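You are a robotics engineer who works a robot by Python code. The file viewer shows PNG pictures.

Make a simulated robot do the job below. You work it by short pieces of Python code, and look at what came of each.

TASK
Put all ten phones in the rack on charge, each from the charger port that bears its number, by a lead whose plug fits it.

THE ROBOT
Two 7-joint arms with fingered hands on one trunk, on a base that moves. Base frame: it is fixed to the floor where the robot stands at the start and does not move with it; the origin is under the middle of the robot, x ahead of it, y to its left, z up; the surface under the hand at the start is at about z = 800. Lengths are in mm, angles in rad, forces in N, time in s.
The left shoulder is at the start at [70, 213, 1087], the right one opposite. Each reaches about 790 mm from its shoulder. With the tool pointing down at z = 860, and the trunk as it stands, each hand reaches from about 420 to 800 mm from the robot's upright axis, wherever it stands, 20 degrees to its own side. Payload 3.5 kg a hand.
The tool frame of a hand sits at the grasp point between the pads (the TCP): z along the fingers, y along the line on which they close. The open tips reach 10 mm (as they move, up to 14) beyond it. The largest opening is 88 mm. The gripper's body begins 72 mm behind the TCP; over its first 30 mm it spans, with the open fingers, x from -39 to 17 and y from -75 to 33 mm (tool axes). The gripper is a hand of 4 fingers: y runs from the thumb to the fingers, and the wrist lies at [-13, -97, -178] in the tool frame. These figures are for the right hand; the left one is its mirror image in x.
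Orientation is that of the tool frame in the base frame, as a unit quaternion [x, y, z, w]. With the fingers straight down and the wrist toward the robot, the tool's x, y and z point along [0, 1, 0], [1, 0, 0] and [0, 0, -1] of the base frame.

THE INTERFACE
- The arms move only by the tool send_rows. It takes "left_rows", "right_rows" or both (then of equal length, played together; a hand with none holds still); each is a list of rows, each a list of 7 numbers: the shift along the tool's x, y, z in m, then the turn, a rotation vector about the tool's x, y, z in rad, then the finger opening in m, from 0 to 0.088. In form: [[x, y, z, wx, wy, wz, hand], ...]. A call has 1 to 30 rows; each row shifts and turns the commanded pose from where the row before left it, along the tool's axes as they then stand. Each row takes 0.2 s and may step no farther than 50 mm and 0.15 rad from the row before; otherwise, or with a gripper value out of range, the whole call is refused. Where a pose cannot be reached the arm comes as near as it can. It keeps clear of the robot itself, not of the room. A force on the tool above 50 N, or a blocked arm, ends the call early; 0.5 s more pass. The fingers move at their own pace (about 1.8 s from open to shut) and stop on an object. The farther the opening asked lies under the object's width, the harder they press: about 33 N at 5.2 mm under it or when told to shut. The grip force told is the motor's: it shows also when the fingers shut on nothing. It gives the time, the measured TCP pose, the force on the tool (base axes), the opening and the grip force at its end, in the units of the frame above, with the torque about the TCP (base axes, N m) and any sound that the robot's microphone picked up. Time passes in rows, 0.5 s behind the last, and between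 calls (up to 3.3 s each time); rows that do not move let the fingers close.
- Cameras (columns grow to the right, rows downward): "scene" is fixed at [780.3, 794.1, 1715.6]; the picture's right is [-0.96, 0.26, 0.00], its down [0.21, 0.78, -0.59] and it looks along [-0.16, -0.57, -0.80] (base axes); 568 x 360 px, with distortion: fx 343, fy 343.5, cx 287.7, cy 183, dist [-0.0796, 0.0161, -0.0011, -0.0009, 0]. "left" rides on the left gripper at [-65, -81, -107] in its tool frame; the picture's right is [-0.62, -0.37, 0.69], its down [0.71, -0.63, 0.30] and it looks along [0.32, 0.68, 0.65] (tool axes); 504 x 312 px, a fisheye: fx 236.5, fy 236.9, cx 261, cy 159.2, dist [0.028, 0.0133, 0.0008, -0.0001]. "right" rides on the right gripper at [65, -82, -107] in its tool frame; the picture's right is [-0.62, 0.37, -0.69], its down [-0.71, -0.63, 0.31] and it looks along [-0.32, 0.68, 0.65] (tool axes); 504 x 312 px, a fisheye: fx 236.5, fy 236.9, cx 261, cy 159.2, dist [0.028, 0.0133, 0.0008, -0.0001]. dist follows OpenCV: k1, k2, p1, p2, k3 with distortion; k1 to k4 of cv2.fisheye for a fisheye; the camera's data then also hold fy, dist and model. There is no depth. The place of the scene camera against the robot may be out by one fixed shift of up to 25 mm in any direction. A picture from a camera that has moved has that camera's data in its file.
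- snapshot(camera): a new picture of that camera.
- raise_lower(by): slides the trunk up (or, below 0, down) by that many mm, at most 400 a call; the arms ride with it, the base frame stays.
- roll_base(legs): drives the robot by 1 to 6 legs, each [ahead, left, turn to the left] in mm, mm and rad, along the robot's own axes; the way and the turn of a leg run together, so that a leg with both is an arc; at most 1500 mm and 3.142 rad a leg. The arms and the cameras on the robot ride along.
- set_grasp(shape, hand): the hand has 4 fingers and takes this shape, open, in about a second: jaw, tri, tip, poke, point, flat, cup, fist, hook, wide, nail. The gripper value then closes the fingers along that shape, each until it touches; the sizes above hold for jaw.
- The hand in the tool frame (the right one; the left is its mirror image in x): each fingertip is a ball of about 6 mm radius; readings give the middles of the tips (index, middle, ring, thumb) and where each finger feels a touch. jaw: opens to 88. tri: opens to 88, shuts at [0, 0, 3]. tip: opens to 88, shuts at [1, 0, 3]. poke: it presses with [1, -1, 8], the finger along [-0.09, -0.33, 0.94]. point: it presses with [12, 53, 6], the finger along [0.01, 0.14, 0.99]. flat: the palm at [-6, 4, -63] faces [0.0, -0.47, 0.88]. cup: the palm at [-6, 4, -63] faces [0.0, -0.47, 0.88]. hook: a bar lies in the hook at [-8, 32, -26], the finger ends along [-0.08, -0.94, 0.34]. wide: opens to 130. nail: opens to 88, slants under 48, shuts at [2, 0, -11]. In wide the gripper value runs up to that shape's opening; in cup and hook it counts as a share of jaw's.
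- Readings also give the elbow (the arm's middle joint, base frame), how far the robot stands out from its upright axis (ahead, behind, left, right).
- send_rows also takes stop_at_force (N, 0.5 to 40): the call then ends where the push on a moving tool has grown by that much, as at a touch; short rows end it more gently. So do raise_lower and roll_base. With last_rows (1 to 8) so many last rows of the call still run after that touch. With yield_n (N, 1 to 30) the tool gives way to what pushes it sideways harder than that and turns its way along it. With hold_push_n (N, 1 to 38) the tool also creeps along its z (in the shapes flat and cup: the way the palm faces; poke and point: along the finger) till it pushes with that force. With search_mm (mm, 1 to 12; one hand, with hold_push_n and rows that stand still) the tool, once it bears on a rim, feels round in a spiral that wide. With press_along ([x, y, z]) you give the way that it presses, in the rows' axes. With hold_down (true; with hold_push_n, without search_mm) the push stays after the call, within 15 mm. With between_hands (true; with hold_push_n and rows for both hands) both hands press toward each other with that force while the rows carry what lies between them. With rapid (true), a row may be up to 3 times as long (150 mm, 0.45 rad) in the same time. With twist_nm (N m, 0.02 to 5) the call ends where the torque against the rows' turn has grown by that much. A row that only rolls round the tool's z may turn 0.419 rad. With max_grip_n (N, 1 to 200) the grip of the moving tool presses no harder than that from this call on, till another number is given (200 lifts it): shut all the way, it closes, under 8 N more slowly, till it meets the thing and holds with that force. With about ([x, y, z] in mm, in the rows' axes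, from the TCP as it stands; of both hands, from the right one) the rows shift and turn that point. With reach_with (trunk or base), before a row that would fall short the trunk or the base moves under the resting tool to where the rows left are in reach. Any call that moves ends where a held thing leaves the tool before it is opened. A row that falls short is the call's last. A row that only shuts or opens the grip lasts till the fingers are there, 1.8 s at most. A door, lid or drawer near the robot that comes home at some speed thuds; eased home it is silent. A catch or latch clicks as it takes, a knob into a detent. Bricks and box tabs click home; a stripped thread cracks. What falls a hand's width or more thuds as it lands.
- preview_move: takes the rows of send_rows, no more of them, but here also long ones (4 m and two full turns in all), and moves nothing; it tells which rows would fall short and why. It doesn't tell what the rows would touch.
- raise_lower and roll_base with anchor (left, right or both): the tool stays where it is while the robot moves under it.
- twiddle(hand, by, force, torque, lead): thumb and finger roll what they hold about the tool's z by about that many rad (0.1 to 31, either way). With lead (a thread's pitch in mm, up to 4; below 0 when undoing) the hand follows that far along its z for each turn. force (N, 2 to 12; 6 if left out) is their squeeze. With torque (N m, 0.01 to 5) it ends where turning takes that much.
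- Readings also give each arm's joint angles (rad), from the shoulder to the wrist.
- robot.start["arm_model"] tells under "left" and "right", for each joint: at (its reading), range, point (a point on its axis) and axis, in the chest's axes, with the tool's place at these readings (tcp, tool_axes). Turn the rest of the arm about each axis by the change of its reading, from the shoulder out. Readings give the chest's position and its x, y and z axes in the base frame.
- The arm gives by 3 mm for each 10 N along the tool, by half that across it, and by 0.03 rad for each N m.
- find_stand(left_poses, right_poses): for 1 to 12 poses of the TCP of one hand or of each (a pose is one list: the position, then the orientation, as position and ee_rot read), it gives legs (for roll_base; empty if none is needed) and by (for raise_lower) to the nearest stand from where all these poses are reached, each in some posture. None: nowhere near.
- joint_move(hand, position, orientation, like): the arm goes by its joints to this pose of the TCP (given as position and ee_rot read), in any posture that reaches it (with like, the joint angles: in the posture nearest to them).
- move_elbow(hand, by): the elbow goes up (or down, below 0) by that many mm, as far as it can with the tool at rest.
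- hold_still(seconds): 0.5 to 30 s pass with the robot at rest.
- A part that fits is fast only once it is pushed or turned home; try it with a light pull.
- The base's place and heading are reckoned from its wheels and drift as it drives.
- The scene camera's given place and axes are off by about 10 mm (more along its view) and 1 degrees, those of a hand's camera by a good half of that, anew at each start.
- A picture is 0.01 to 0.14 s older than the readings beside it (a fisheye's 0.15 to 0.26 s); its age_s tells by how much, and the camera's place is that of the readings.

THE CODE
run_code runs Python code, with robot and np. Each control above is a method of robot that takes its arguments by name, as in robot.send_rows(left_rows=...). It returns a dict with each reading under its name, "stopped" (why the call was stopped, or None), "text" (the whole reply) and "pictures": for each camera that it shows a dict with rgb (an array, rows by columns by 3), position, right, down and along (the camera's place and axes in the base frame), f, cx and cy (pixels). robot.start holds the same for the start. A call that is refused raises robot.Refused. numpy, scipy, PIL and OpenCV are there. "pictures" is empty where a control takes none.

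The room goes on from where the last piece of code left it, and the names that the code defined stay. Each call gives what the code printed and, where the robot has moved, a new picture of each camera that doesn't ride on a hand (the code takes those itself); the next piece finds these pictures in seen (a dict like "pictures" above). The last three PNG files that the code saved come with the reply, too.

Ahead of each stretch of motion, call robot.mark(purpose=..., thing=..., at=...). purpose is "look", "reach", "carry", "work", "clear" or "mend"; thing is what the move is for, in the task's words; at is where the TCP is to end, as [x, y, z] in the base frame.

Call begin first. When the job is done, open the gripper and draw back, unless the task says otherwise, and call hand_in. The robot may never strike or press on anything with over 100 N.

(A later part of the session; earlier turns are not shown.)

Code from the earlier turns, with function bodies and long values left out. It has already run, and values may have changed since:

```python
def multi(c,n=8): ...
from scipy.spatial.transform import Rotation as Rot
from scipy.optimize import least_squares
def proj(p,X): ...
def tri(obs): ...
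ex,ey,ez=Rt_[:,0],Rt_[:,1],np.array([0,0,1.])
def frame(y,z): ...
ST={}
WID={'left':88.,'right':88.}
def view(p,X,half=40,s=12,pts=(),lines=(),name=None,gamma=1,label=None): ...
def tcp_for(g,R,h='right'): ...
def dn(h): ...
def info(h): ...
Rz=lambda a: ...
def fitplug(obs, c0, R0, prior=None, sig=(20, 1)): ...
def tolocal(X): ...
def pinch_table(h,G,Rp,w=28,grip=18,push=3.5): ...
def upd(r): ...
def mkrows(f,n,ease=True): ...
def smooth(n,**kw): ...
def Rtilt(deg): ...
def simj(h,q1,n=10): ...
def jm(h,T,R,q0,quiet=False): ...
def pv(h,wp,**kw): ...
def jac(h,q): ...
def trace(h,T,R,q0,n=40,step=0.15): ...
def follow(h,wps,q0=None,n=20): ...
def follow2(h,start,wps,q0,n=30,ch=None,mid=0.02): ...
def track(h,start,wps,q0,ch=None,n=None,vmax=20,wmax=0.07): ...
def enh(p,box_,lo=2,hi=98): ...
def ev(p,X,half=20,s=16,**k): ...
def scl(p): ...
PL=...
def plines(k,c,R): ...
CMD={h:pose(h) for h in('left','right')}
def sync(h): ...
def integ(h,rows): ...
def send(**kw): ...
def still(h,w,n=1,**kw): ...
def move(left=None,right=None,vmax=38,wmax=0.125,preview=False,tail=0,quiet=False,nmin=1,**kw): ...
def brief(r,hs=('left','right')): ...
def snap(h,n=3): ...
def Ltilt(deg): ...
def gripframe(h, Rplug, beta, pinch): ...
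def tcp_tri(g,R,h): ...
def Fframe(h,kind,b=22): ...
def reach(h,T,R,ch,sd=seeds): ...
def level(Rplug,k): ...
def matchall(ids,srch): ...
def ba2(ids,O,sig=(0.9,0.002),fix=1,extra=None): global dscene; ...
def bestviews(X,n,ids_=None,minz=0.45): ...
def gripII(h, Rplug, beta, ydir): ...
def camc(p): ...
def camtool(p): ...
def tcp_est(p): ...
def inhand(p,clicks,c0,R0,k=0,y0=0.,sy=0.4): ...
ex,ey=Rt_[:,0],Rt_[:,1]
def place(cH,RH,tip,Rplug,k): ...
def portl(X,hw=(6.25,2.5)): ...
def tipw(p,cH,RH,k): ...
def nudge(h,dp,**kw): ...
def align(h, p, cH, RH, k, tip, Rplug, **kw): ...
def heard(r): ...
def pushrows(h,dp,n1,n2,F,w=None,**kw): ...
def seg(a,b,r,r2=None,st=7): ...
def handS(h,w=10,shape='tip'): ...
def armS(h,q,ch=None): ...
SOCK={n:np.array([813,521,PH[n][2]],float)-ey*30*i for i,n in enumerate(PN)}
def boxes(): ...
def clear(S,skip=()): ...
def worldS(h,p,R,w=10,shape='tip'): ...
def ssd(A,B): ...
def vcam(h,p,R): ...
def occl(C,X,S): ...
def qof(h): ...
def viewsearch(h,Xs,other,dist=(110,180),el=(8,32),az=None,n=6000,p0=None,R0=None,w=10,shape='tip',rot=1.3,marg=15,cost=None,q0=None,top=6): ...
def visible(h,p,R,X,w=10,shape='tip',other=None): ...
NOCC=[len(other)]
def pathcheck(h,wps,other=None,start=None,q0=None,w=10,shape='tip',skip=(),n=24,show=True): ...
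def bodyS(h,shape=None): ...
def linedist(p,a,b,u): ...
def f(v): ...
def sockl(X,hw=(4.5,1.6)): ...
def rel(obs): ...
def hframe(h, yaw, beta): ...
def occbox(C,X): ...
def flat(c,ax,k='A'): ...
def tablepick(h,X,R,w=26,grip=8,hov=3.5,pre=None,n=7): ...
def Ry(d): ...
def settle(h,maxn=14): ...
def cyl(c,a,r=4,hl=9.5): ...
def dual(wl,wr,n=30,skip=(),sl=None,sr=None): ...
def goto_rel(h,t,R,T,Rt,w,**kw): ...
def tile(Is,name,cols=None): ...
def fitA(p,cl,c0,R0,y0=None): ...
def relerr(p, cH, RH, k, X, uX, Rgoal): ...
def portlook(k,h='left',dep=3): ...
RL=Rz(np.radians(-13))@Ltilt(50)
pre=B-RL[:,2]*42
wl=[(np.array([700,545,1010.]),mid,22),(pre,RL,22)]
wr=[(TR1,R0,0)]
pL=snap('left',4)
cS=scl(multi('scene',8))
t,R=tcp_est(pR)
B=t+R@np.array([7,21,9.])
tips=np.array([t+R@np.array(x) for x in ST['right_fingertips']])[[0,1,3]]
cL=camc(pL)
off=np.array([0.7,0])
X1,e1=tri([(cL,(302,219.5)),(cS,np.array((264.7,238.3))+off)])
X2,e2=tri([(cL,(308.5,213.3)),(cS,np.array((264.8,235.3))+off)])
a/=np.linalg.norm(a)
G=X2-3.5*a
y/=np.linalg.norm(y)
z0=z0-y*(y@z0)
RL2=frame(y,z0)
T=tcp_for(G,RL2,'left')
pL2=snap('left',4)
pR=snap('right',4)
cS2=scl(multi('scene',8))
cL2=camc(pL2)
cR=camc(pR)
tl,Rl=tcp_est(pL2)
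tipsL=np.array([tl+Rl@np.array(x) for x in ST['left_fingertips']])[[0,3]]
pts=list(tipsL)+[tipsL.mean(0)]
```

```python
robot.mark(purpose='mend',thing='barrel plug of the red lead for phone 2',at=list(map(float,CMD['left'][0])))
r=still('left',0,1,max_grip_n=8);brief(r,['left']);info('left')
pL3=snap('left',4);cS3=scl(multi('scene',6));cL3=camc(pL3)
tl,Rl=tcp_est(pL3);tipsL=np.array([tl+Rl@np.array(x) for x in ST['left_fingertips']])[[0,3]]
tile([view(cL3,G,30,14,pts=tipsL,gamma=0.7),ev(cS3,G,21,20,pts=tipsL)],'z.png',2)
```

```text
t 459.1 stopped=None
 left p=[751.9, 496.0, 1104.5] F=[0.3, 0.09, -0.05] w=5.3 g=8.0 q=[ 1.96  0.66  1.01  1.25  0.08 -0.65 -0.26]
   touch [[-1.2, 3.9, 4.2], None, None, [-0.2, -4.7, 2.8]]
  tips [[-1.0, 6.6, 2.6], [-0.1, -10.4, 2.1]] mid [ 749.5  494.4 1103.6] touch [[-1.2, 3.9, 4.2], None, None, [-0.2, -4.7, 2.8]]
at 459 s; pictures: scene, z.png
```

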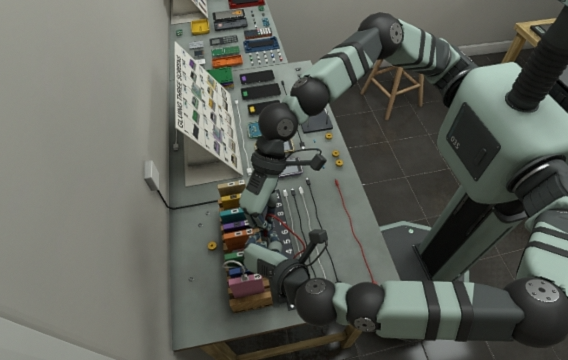

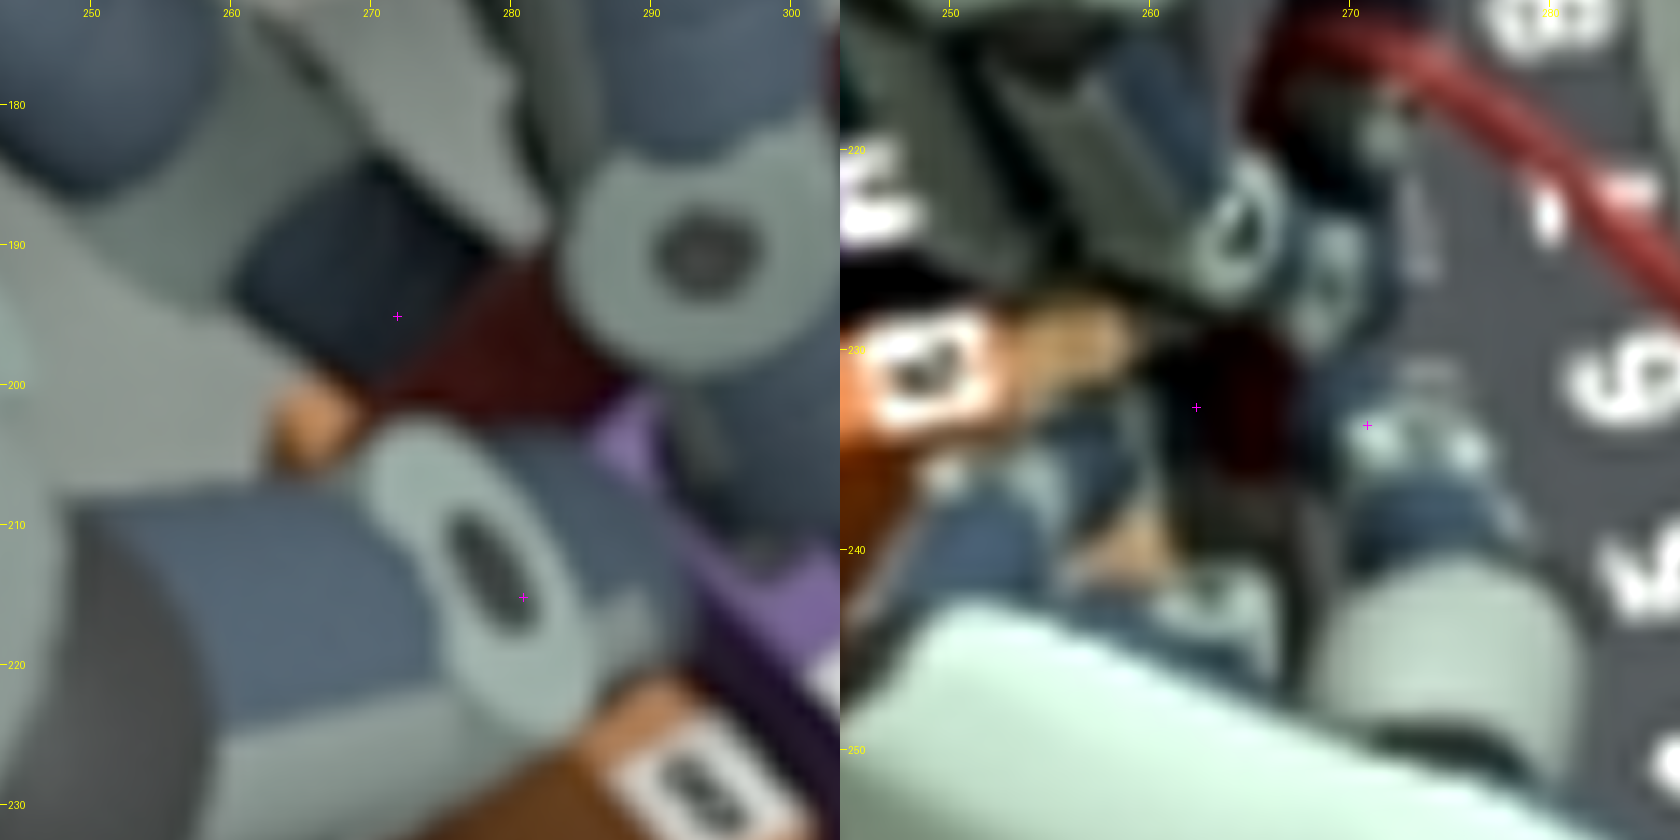

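```python
p0,R0=CMD['right']
wr=[(p0+R0@np.array([0,0,-21.]),R0,30),(p0+R0@np.array([-14,0,-44.]),R0,46)]
robot.mark(purpose='mend',thing='barrel plug of the red lead for phone 2',at=list(map(float,wr[-1][0])))
r=move(right=wr,nmin=8,max_grip_n=9)
r=upd(robot.set_grasp(shape='tip',hand='right'));WID['right']=88;brief(r);info('left')
pL=snap('left',4);pR=snap('right',4);cS=scl(multi('scene',8));cL=camc(pL);cR=camc(pR)
tile([view(cL,G,50,9,gamma=0.7),ev(cS,G,30,15),view(cR,G,50,9,gamma=0.7),view(cR,G,150,3)],'z.png',2)
```

```text
t 461.9 stopped=None
 right p=[752.9, 458.9, 1151.6] F=[-0.4, -0.1, -0.3] w=44.9 g=0.0 q=[ 2.22 -0.07  0.73  0.84  0.3  -0.84 -0.48]
  err right [-0.5 -0.6 -0.5] [-0.1  0.2  0.2]
t 462.8 stopped=None
 left p=[751.8, 496.1, 1104.5] F=[-0.1, 0.9, 0.0] w=5.4 g=8.0 q=[ 1.96  0.66  1.01  1.25  0.08 -0.65 -0.26]
   touch [[-1.2, 3.6, 3.8], None, None, [0.7, -4.6, 2.0]]
 right p=[752.9, 458.9, 1151.7] F=[0.8, 0.3, 0.8] w=76.9 g=0.0 q=[ 2.22 -0.08  0.73  0.84  0.3  -0.84 -0.48]
  tips [[-0.8, 8.4, 4.8], [0.0, -8.3, 2.3]] mid [ 751.   493.  1102.8] touch [[-1.2, 3.6, 3.8], None, None, [0.7, -4.6, 2.0]]
at 471 s; pictures: scene, z.png
```

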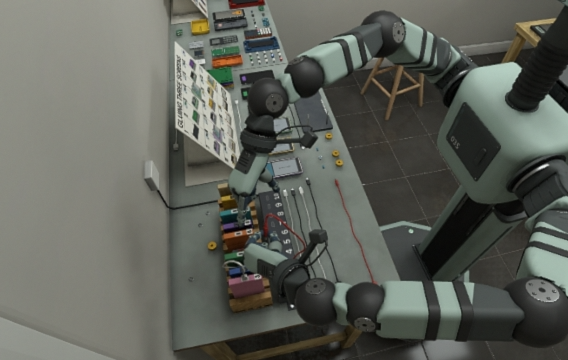

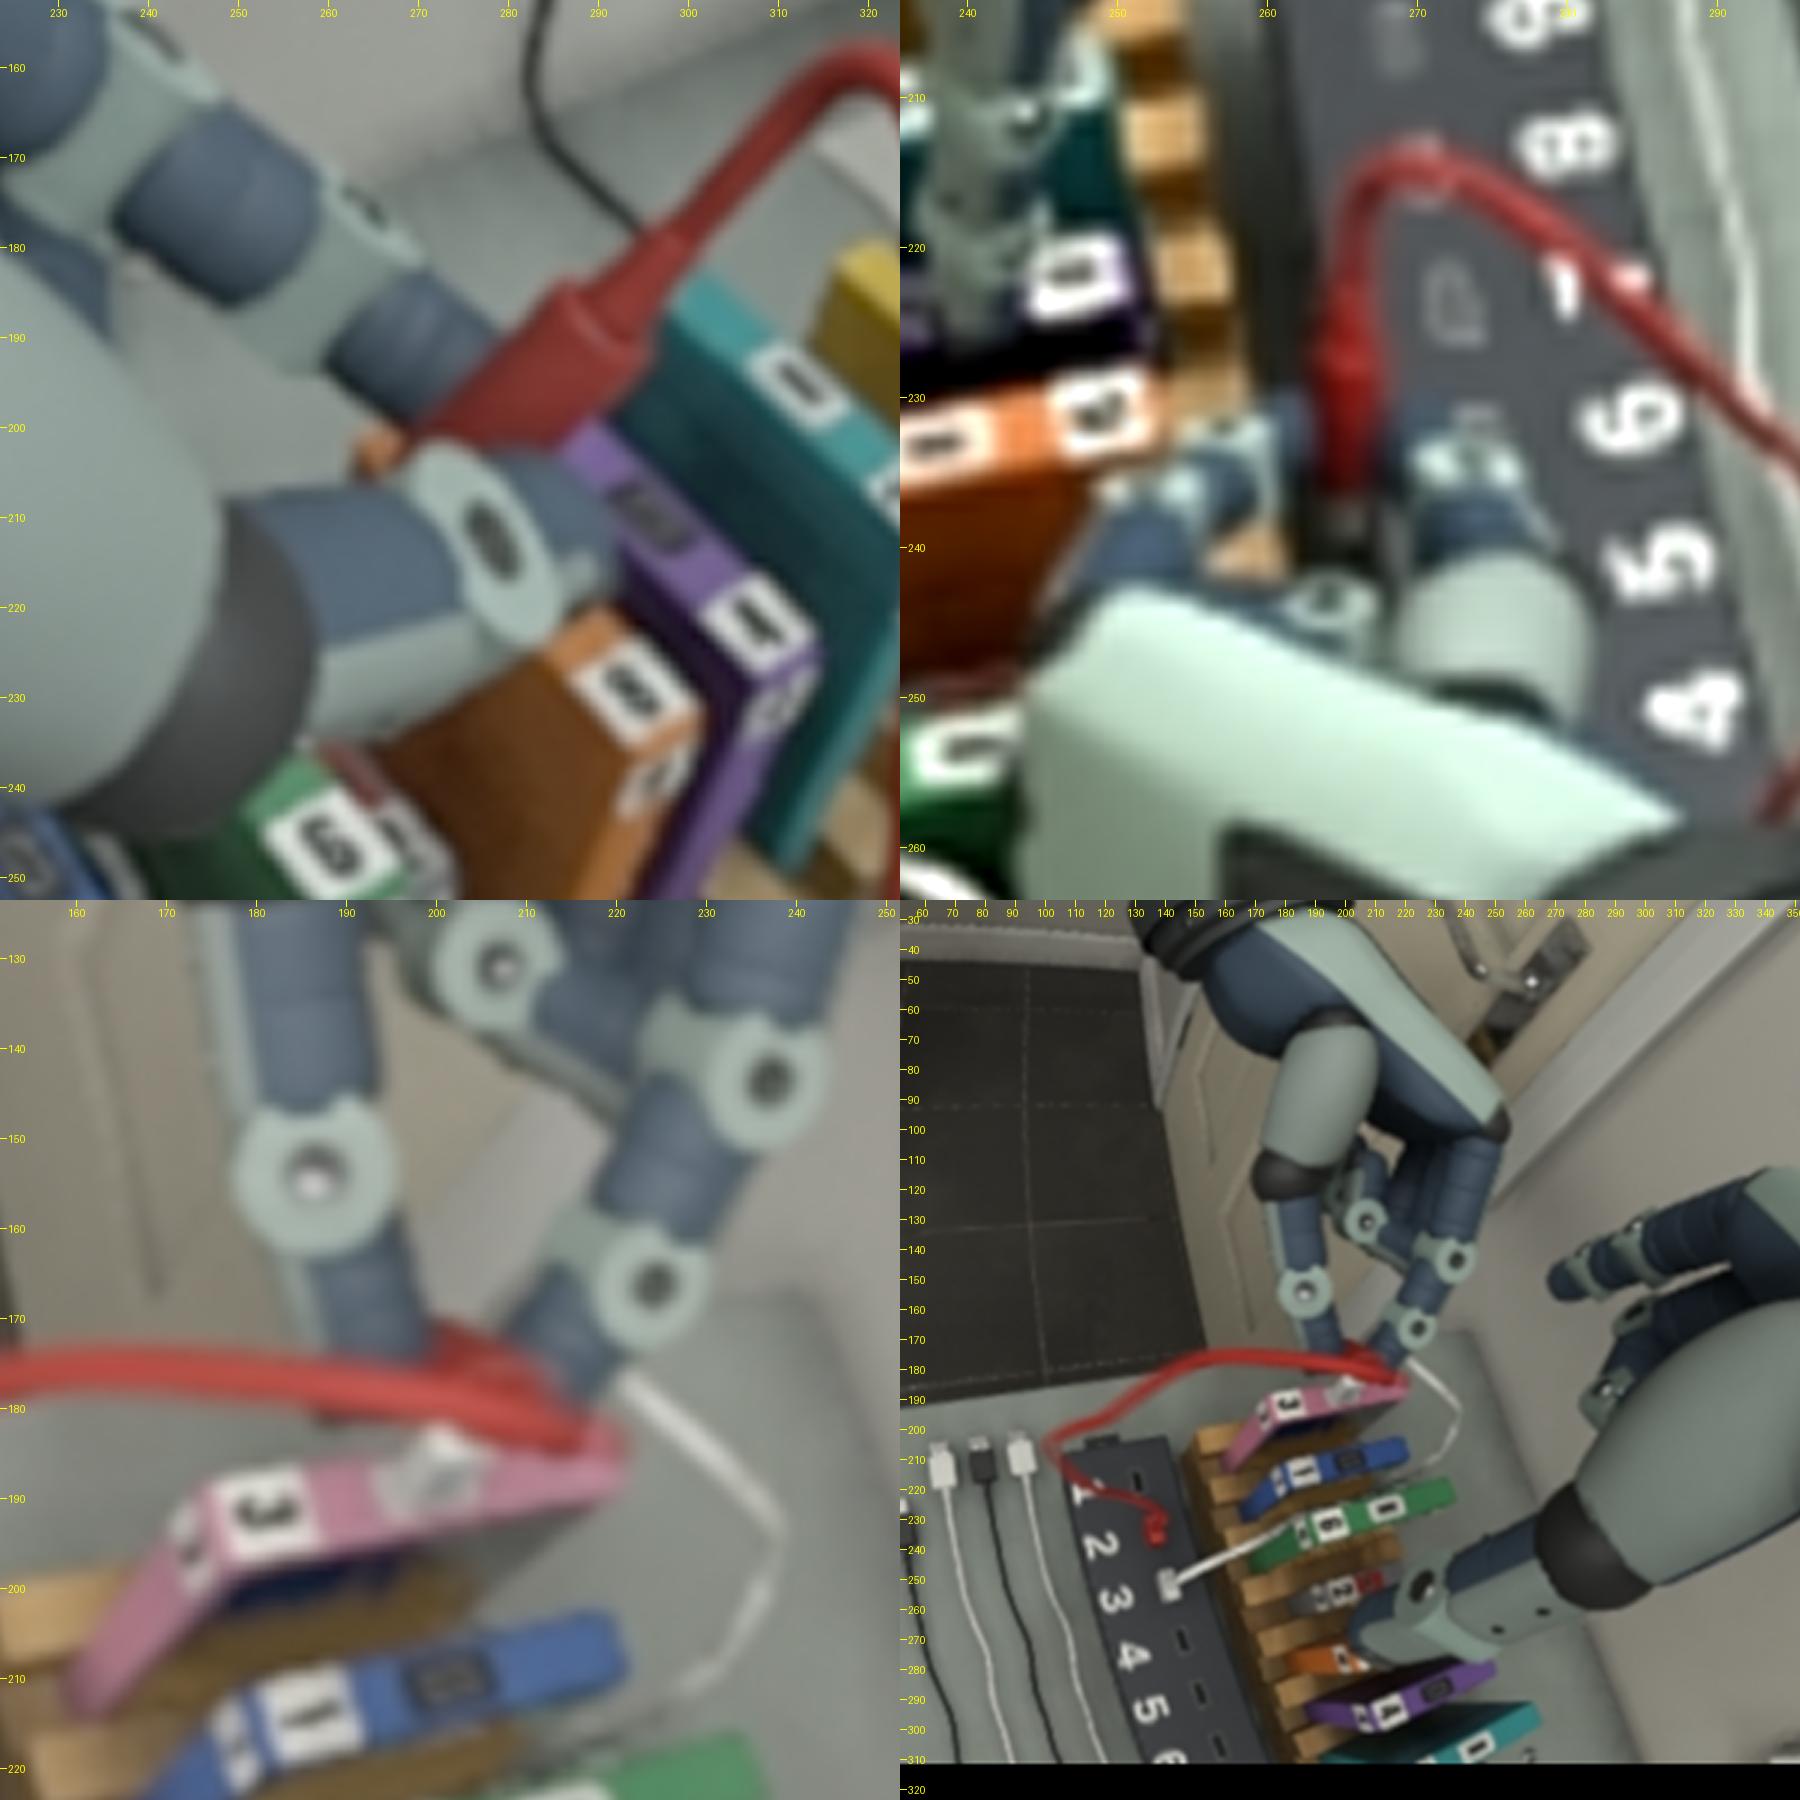

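```python
tl,Rl=tcp_est(pL);mid=tl+Rl@np.array([-0.4,-0.5,3.3])
off=np.array([1.2,0])
Bk,e=tri([(cL,(289.7,188.8)),(cS,np.array((264.9,227.2))+off),(cR,(205.5,176.5))]);print(Bk,e)
Bk2,e=tri([(cL,(289.7,188.8)),(cS,np.array((264.9,227.2))+off)]);print(Bk2,e)
Bo,e=tri([(cL,(297.5,180)),(cS,np.array((265.3,222.8))+off)]);print(Bo,e)
Ar,e=tri([(cL,(319,160)),(cS,np.array((269.5,214.5))+off),(cR,(217,184))]);print(Ar,e)
print(mid,np.linalg.norm(mid-Bk),(mid-Bk2)/np.linalg.norm(mid-Bk2),(mid-Bo)/np.linalg.norm(mid-Bo))
a=(mid-Bo)/np.linalg.norm(mid-Bo)
SL=bodyS('left');NOCC[0]=len(worldS('left',tl,Rl,5))
def rgrip(a,yaw,beta):
    y=Rz(np.radians(yaw))@ex;Q=Rot.align_vectors([a],[-ez])[0].as_matrix();return Q@hframe('right',yaw,beta)
for yaw in (0,20,40,55,70):
    Rr=rgrip(a,yaw,-7);g=Bk2+3*a;T=tcp_for(g,Rr)
    Tq=track('right',CMD['right'],[(T-a*25,Rr,24),(T,Rr,22)],qof('right'))
    print(yaw,'open %.1f shut %.1f'%(ssd(worldS('right',T,Rr,22),SL),ssd(worldS('right',T,Rr,6),SL)),Tq[-1,:7].round(2),Tq[:,7].max().round(1),Tq[:,8].min().round(2),'arch in tool',(Rr.T@(Ar-T)).round())
```

```text
[ 748.378  487.548 1116.771] [array([-0.4,  0.3]), array([ 0.3, -0. ]), array([0.9, 0.2])]
[ 748.901  486.796 1116.055] [array([-0.3,  0.1]), array([ 0. , -0.1])]
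[ 746.94   482.735 1123.876] [array([ 1.1, -0.4]), array([-0.1,  0.4])]
[ 739.07   475.303 1141.175] [array([4.1, 1.3]), array([-1.7,  0.1]), array([-2.3, -2.2])]
[ 751.29   493.232 1103.337] 14.874731273896522 [ 0.165  0.445 -0.88 ] [ 0.185  0.447 -0.875]
0 open -3.4 shut -1.6 [2.22 0.09 0.96 1.43 0.51 0.1  0.18] 0.0 0.31 arch in tool [  6.  -5. -29.]
20 open -3.3 shut -1.5 [ 2.17  0.19  0.92  1.43  0.24  0.04 -0.22] 0.0 0.31 arch in tool [  7.  -4. -29.]
40 open -0.9 shut 0.1 [ 2.1   0.23  0.89  1.33  0.01 -0.15 -0.56] 0.0 0.31 arch in tool [  8.  -3. -29.]
55 open 2.7 shut 1.8 [ 2.04  0.21  0.88  1.2  -0.13 -0.37 -0.77] 0.0 0.31 arch in tool [  9.  -2. -29.]
70 open 6.1 shut 3.8 [ 1.97  0.17  0.88  1.   -0.24 -0.62 -0.93] 0.0 0.31 arch in tool [  9.  -0. -29.]
at 471 s; pictures: none, as the robot has not moved
```

```python
a=np.array([0.175,0.445,-0.878]);a/=np.linalg.norm(a);Bk=np.array([748.6,487.2,1116.4])
Rr=rgrip(a,52,-7);g=Bk+2.7*a;T=tcp_for(g,Rr)
t,R=tcp_est(pR);d=CMD['right'][0]-t;D=CMD['right'][1]@R.T
wr=[(T-a*24+d,D@Rr,30),(T+d,D@Rr,20)]
pathcheck('right',wr,SL)
robot.mark(purpose='mend',thing='barrel plug of the red lead for phone 2',at=list(map(float,T)))
r=smooth(10,right=wr)
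pL=snap('left',3);pR=snap('right',3);cS=scl(multi('scene',5));cL=camc(pL);cR=camc(pR)
t,R=tcp_est(pR);tp=np.array([t+R@np.array(x) for x in ST['right_fingertips']])[[0,3]];pts=list(tp)+[tp.mean(0)]
tile([view(cL,g,36,12,gamma=0.7,pts=pts),ev(cS,g,24,18,pts=pts),view(cR,g,36,12,gamma=0.7,pts=pts,lines=[np.array([Bk,Bk+26*a])])],'z.png',2)
```

```text
right rows 5 hand (np.float64(132.2), 'Ppink', np.float64(1.0)) arm (np.float64(200.4), 'teal') other 4 ikerr 0.0 margin 0.31 [ 2.06  0.21  0.88  1.23 -0.1  -0.33 -0.72]
t 474.9 stopped=None
 right p=[748.2, 486.1, 1116.5] F=[-0.6, 0.1, 0.3] w=19.4 g=0.1 q=[ 2.07  0.23  0.87  1.25 -0.11 -0.32 -0.72]
   touch [[-4.5, 15.9, 8.5], None, None, None]
  err right [-0.6 -2.2 -0.1] [-0.  -0.1  0. ]
at 475 s; pictures: scene, z.png
```

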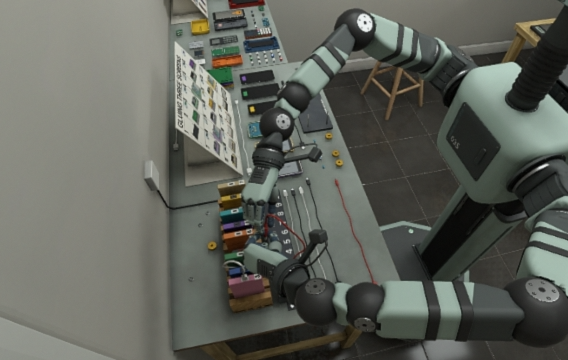

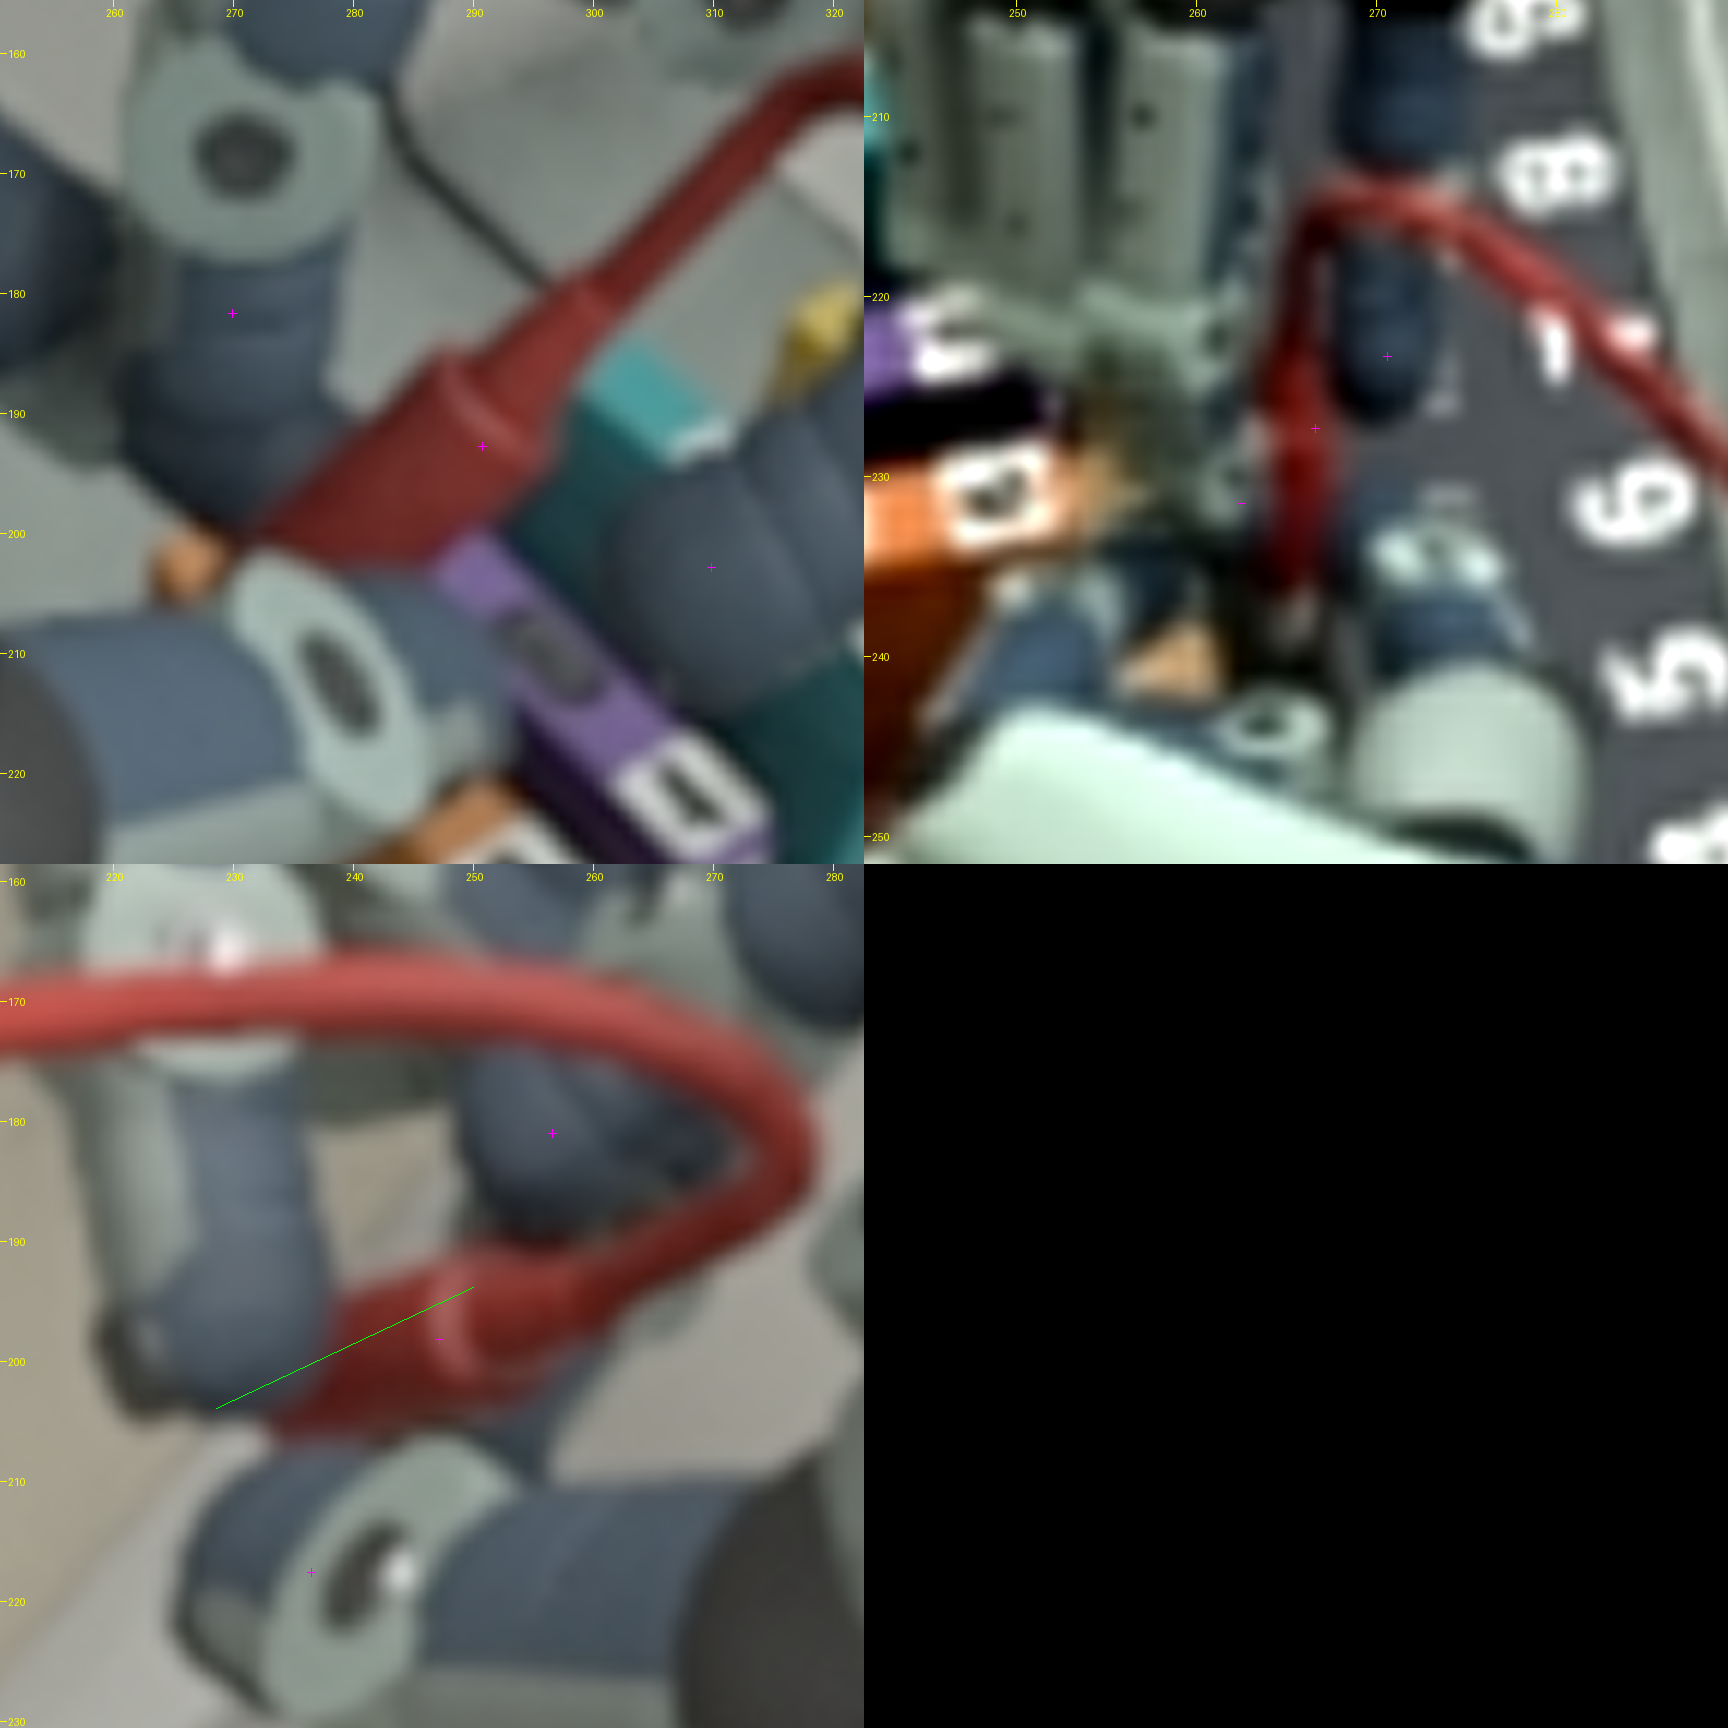

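```python
r=still('right',0,1,max_grip_n=9);brief(r);info('right')
pL=snap('left',2);pR=snap('right',2);cL=camc(pL);cR=camc(pR)
tile([view(cL,g,36,12,gamma=0.7),view(cR,g,36,12,gamma=0.7)],'z.png',2)
```

```text
t 476.4 stopped=None
 left p=[752.0, 496.3, 1104.8] F=[0.36, -0.03, 0.03] w=4.1 g=7.9 q=[ 1.96  0.66  1.01  1.25  0.08 -0.65 -0.26]
   touch [[-1.0, 2.7, 1.9], None, None, [0.3, -6.0, 3.4]]
 right p=[749.0, 486.4, 1117.0] F=[-0.31, 0.09, 0.18] w=2.1 g=9.0 q=[ 2.07  0.22  0.87  1.25 -0.11 -0.32 -0.72]
   touch [[0.8, 3.8, 4.0], None, None, [0.0, -4.7, 1.9]]
  tips [[1.2, 7.8, 3.8], [0.7, -8.8, 2.3]] mid [ 748.2  488.2 1114.4] touch [[0.8, 3.8, 4.0], None, None, [0.0, -4.7, 1.9]]
at 476 s; pictures: scene, z.png
```

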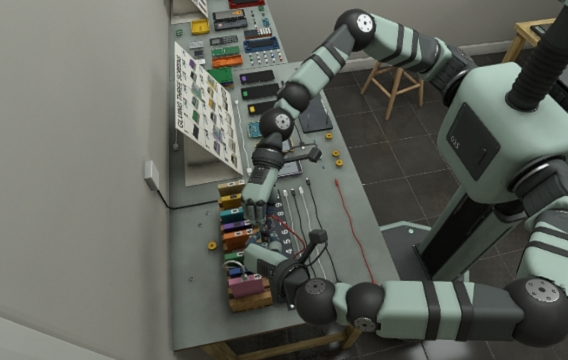

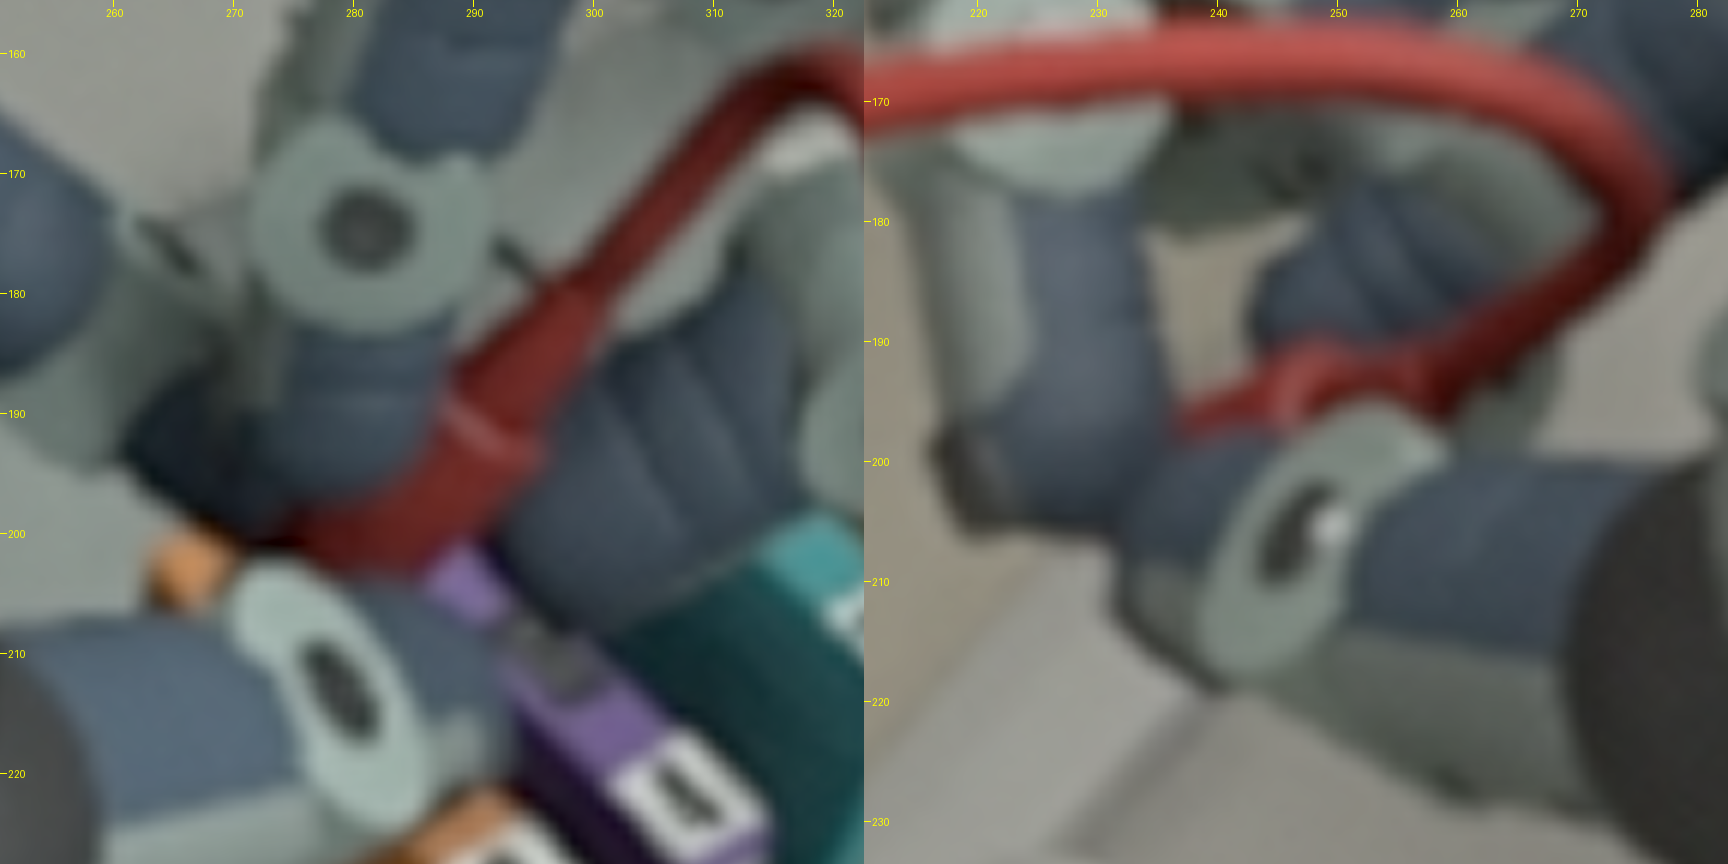

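```python
p0,R0=CMD['left'];WID['left']=5
wl=[(p0+a*2-R0[:,2]*2,R0,18),(p0+a*8-R0[:,2]*30,R0,24)]
robot.mark(purpose='clear',thing='barrel plug of the red lead for phone 2',at=list(map(float,wl[-1][0])))
r=send(left_rows=[[*map(float,R0.T@(a*1)/1000),0,0,0,0.018]]*2+[[*map(float,R0.T@(a*2-R0[:,2]*10)/1000),0,0,0,0.024]]*3);brief(r);info('right')
pL=snap('left',3);pR=snap('right',3);cS=scl(multi('scene',5));cL=camc(pL);cR=camc(pR)
tile([view(cL,g,30,14,gamma=0.7),view(cR,g,30,14,gamma=0.7),ev(cS,g,21,20)],'z.png',2)
```

```text
t 477.9 stopped=None
 left p=[761.1, 525.1, 1115.4] F=[-0.6, -0.2, 1.1] w=23.1 g=0.1 q=[ 1.96  0.67  1.    1.17  0.08 -0.75 -0.27]
 right p=[749.1, 486.4, 1117.0] F=[0.1, 0.5, 0.8] w=2.2 g=8.6 q=[ 2.07  0.22  0.87  1.25 -0.11 -0.32 -0.72]
   touch [[1.5, 4.5, 4.1], None, None, [0.4, -5.4, 3.1]]
  tips [[1.2, 7.8, 3.8], [0.7, -8.8, 2.3]] mid [ 748.3  488.2 1114.4] touch [[1.5, 4.5, 4.1], None, None, [0.4, -5.4, 3.1]]
at 478 s; pictures: scene, z.png
```

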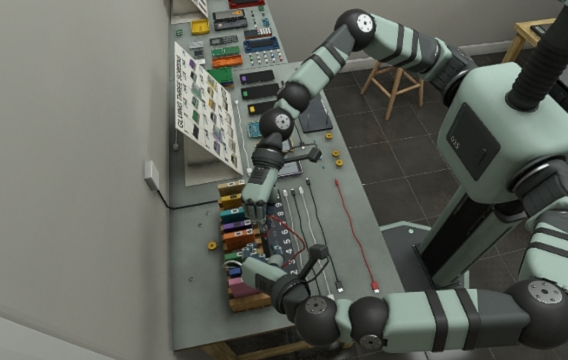

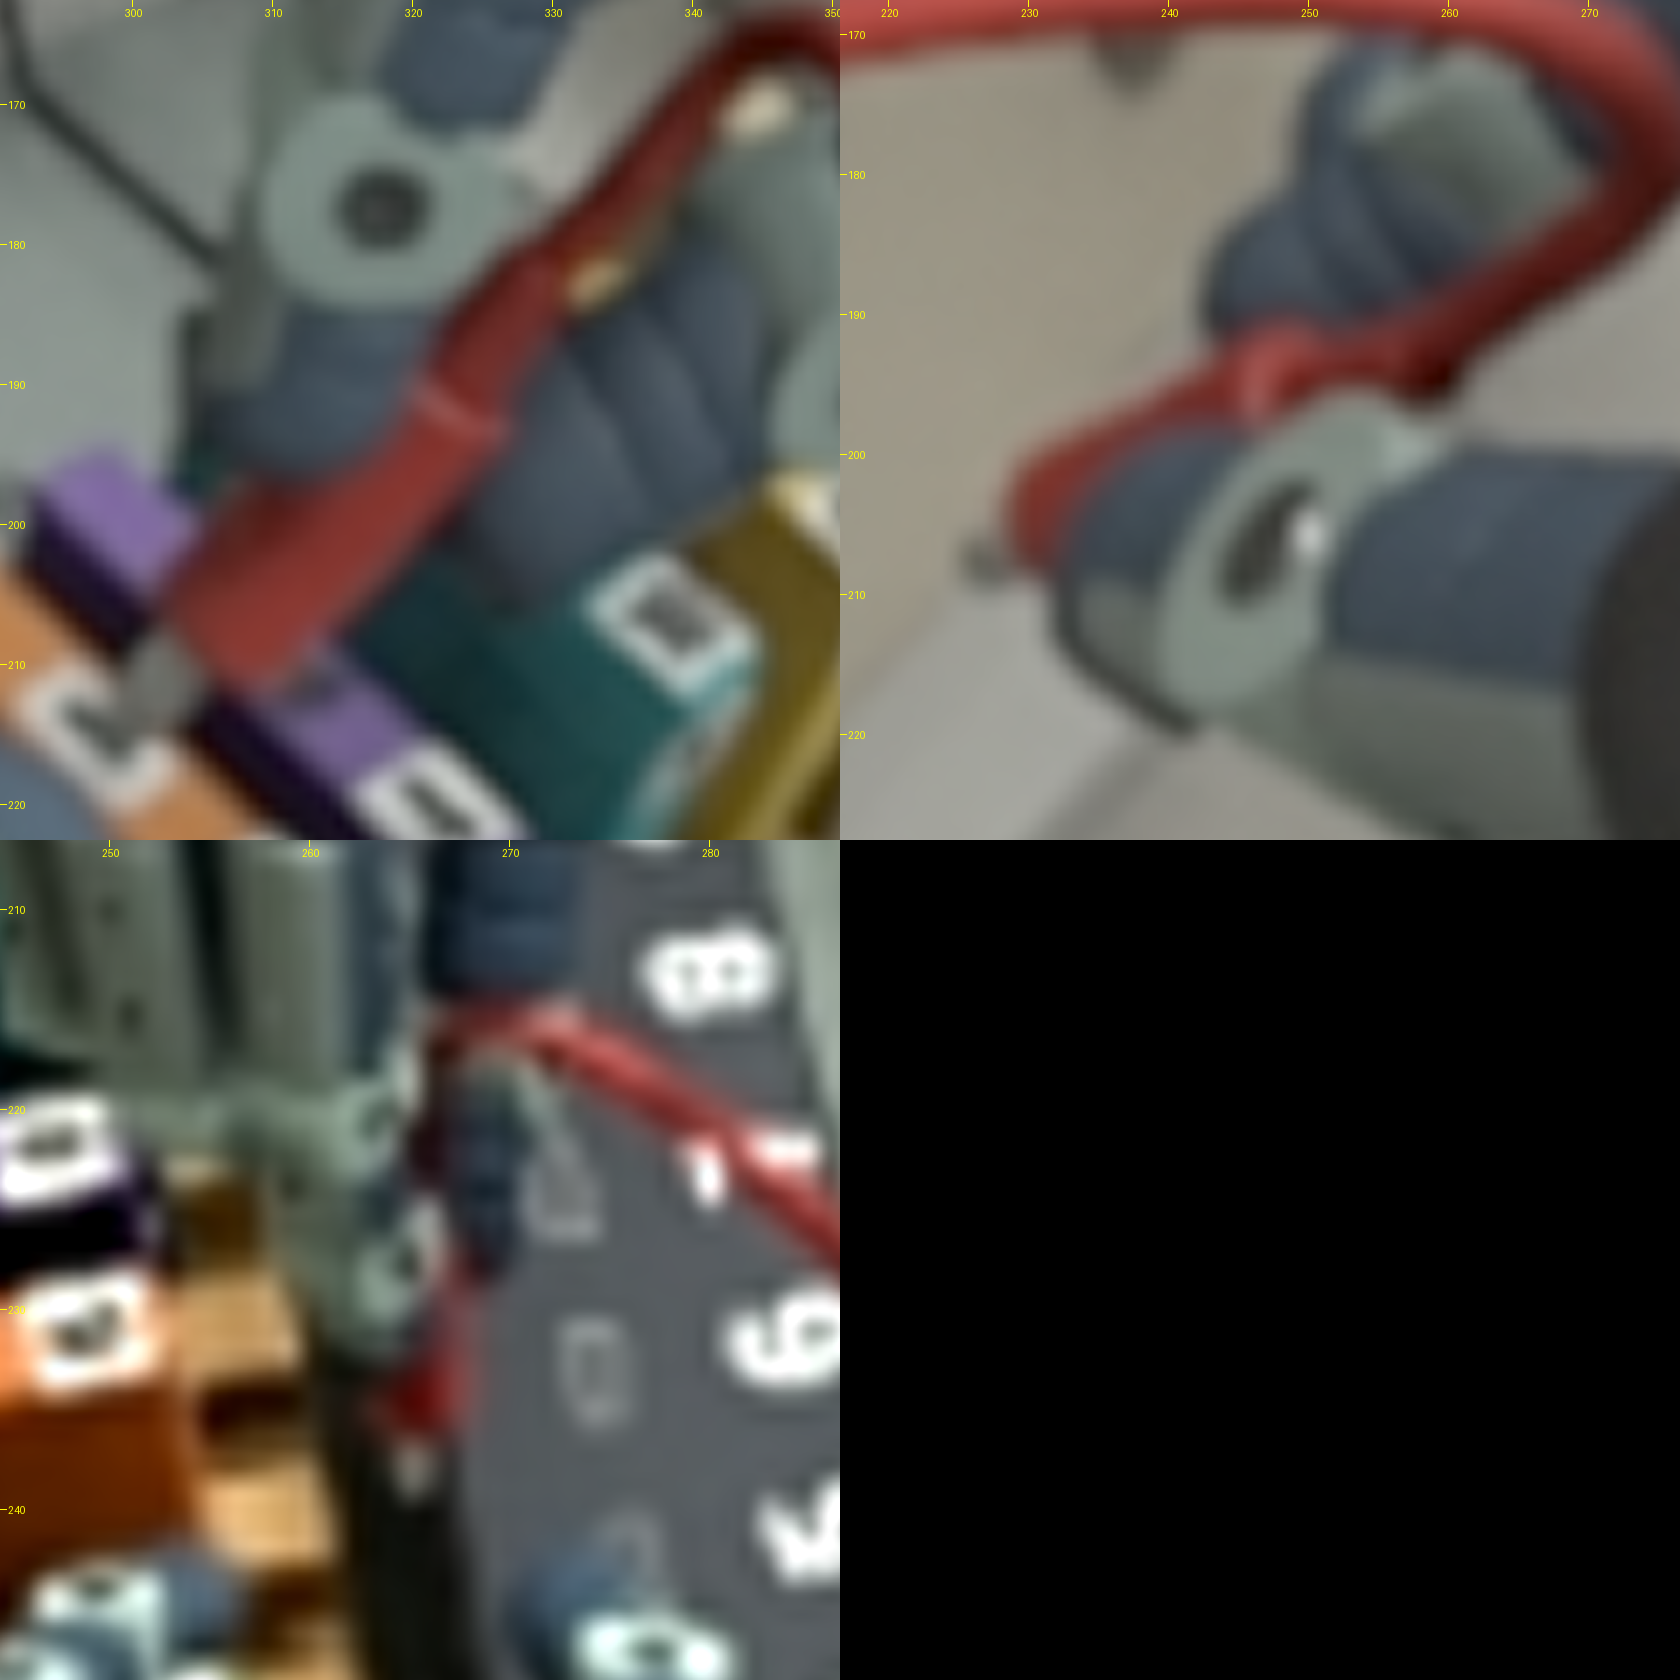

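```python
def fitmulti(p,views,c0,R0,pinch=None,sig=(10,0.5)):
    # p: holder's picture; views: list of (camera in world, offset sigma px, [(local pt, uv)]); result in holder's tool frame
    t,R=tcp_est(p);nv=len(views)
    def f(v):
        c=c0+v[:3];Rp=Rot.from_rotvec(v[3:6]).as_matrix()@R0;r=[]
        for i,(cm,so,ob) in enumerate(views):
            o=v[6+2*i:8+2*i]
            for x,u in ob: r.append((proj(cm,t+R@(c+Rp@np.array(x,float)))+o-np.array(u))/0.4)
        r+=[v[6+2*i:8+2*i]/views[i][1] for i in range(nv)]+[v[:3]/sig[0],v[3:6]/sig[1]]
        if pinch is not None: r.append(np.atleast_1d(pinch(c,Rp)))
        return np.concatenate(r)
    s=least_squares(f,np.zeros(6+2*nv));n=2*sum(len(v[2]) for v in views)
    print('res',(s.fun[:n]*0.4).round(1),'offs',s.x[6:].round(1))
    return c0+s.x[:3],Rot.from_rotvec(s.x[3:6]).as_matrix()@R0
def own(p):
    t,R=tcp_est(p);c=vcam(p['hand'],t,R);c['rgb']=p['rgb'];return c
PL['R']={'b':(4.15,9,4.15),'m':(1.7,6.5,1.7)}
t,R=tcp_est(pR);a0=R.T@a;RH0=np.array([np.cross(a0,[0,1,0]),a0,np.cross(np.cross(a0,[0,1,0]),a0)]).T;RH0/=np.linalg.norm(RH0,axis=0)
mid=np.array([0.9,-0.5,3.1])
def pin(c,Rp): d=Rp.T@(mid-c);return np.array([d[0],d[2]])/0.6
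for Lp in (5.5,6.5,8):
    cH,RH=fitmulti(pR,[(own(pR),0.4,[((0,-9,0),(249.5,195.5)),((0,9,0),(232.5,204)),((0,9+Lp,0),(227,207.3))]),(cL,1.5,[((0,-9,0),(322.5,190.8)),((0,9,0),(305.2,208)),((0,9+Lp,0),(300.8,213.2))]),(cS,1.5,[((0,9,0),(265.2,234.8)),((0,9+Lp,0),(265.1,238.3))])],mid+a0*6,RH0,pin)
    print(Lp,cH.round(1),RH[:,1].round(3),'back',(cH-9*RH[:,1]).round(1))
```

```text
res [-0.9  0.7 -0.1  0.1  1.  -1.1 -1.6  0.4  0.9 -0.   1.  -0.4 -0.   0.6  0.1 -0.7] offs [-0.1  0.3 -3.3  0.3 -1.6  0.8]
5.5 [ 0.1 -0.8  9.9] [-0.104 -0.057  0.993] back [ 1.  -0.3  0.9]
res [-0.8  0.5  0.2  0.   0.6 -0.7 -1.3  0.2  1.1 -0.3  0.4  0.1 -0.   0.4  0.1 -0.5] offs [-0.1  0.2 -2.8  0.2 -1.5  0.6]
6.5 [ 0.  -0.7  9.9] [-0.114 -0.053  0.992] back [ 1.  -0.2  0.9]
res [-0.7  0.3  0.7 -0.1  0.1 -0.2 -0.8  0.1  1.4 -0.8 -0.5  0.7  0.   0.1  0.1 -0.2] offs [-0.   0.  -2.1  0.  -1.3  0.2]
8 [-0.1 -0.5  9.9] [-0.131 -0.048  0.99 ] back [ 1.  -0.1  1. ]
at 478 s; pictures: none, as the robot has not moved
```

```python
PL['R']={'b':(4.15,9,4.15),'m':(1.7,7.5,1.7)}
cH=np.array([0,-0.6,9.9]);aH=np.array([-0.122,-0.05,0.991]);aH/=np.linalg.norm(aH)
def RHof(aH):
    w=np.cross(aH,[0,1,0]);w/=np.linalg.norm(w);return np.array([w,aH,np.cross(w,aH)]).T
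RH=RHof(aH)
def rbar(yaw,aH,h='right'):
    R0=hframe(h,yaw,0);Q=Rot.align_vectors([-ez],[R0@aH])[0].as_matrix();return Q@R0
S=SOCK['grey'];SKIP=('grey',)
for yaw in (-10,0,8,15,25):
    Rg=rbar(yaw,aH);T=S-Rg@(cH+aH*9)
    Tq=track('right',CMD['right'],[(T+[0,0,70],Rg,5),(T,Rg,5)],qof('right'))
    C=vcam('right',T+[0,0,9],Rg)['position']
    print(yaw,T.round(1),clear(worldS('right',T,Rg,4),('grey',)),clear(worldS('right',T+[0,0,8],Rg,16),('grey',)),'occ %.1f'%occbox(C,S),Tq[-1,:7].round(2),Tq[:,7].max().round(1),Tq[:,8].min().round(2))
Rg=rbar(12,aH);TH=S+[0,0,4]-Rg@(cH+aH*16.5)
Tq=track('right',CMD['right'],[(TH+[0,0,70],Rg,5),(TH,Rg,5)],qof('right'))
O=worldS('right',TH,Rg,4);NOCC[0]=len(O);O=np.vstack([O,armS('right',Tq[-1,:7])])
res=viewsearch('left',[S+[0,0,3],S+[0,0,15]],O,dist=(90,170),el=(10,35),az=(160,200),n=9000,w=24,rot=1.5,cost=lambda p,R,C:0 if occbox(C,S)>2 else 50)
```

```text
-10 [811.3 429.2 940.1] (np.float64(2.5), 'orange') (np.float64(10.5), 'orange') occ 1.3 [ 1.77 -0.34  0.64  0.61  0.78 -0.23 -0.05] 0.2 0.06
0 [811.5 429.2 940.1] (np.float64(2.5), 'orange') (np.float64(10.5), 'orange') occ 6.4 [ 1.82 -0.24  0.67  0.75  0.64 -0.2  -0.16] 0.0 0.16
8 [811.7 429.2 940.1] (np.float64(2.5), 'orange') (np.float64(10.5), 'orange') occ 11.1 [ 1.83 -0.19  0.67  0.8   0.53 -0.22 -0.27] 0.0 0.21
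15 [811.9 429.2 940.1] (np.float64(2.6), 'orange') (np.float64(9.0), 'orange') occ 15.7 [ 1.83 -0.15  0.66  0.81  0.44 -0.26 -0.36] 0.0 0.25
25 [812.1 429.3 940.1] (np.float64(3.6), 'orange') (np.float64(5.1), 'green') occ 22.3 [ 1.81 -0.12  0.64  0.77  0.31 -0.36 -0.5 ] 0.0 0.28
0 cost 7.60 [796. 560. 908.] rot [ 49. -25.  52.] d 130 el 20 az 166 (np.float64(16.1), 'pink') 65 58 [1.73 0.26 0.87 1.43 0.81 0.96 0.03] [447.  53.]
at 478 s; pictures: none, as the robot has not moved
```

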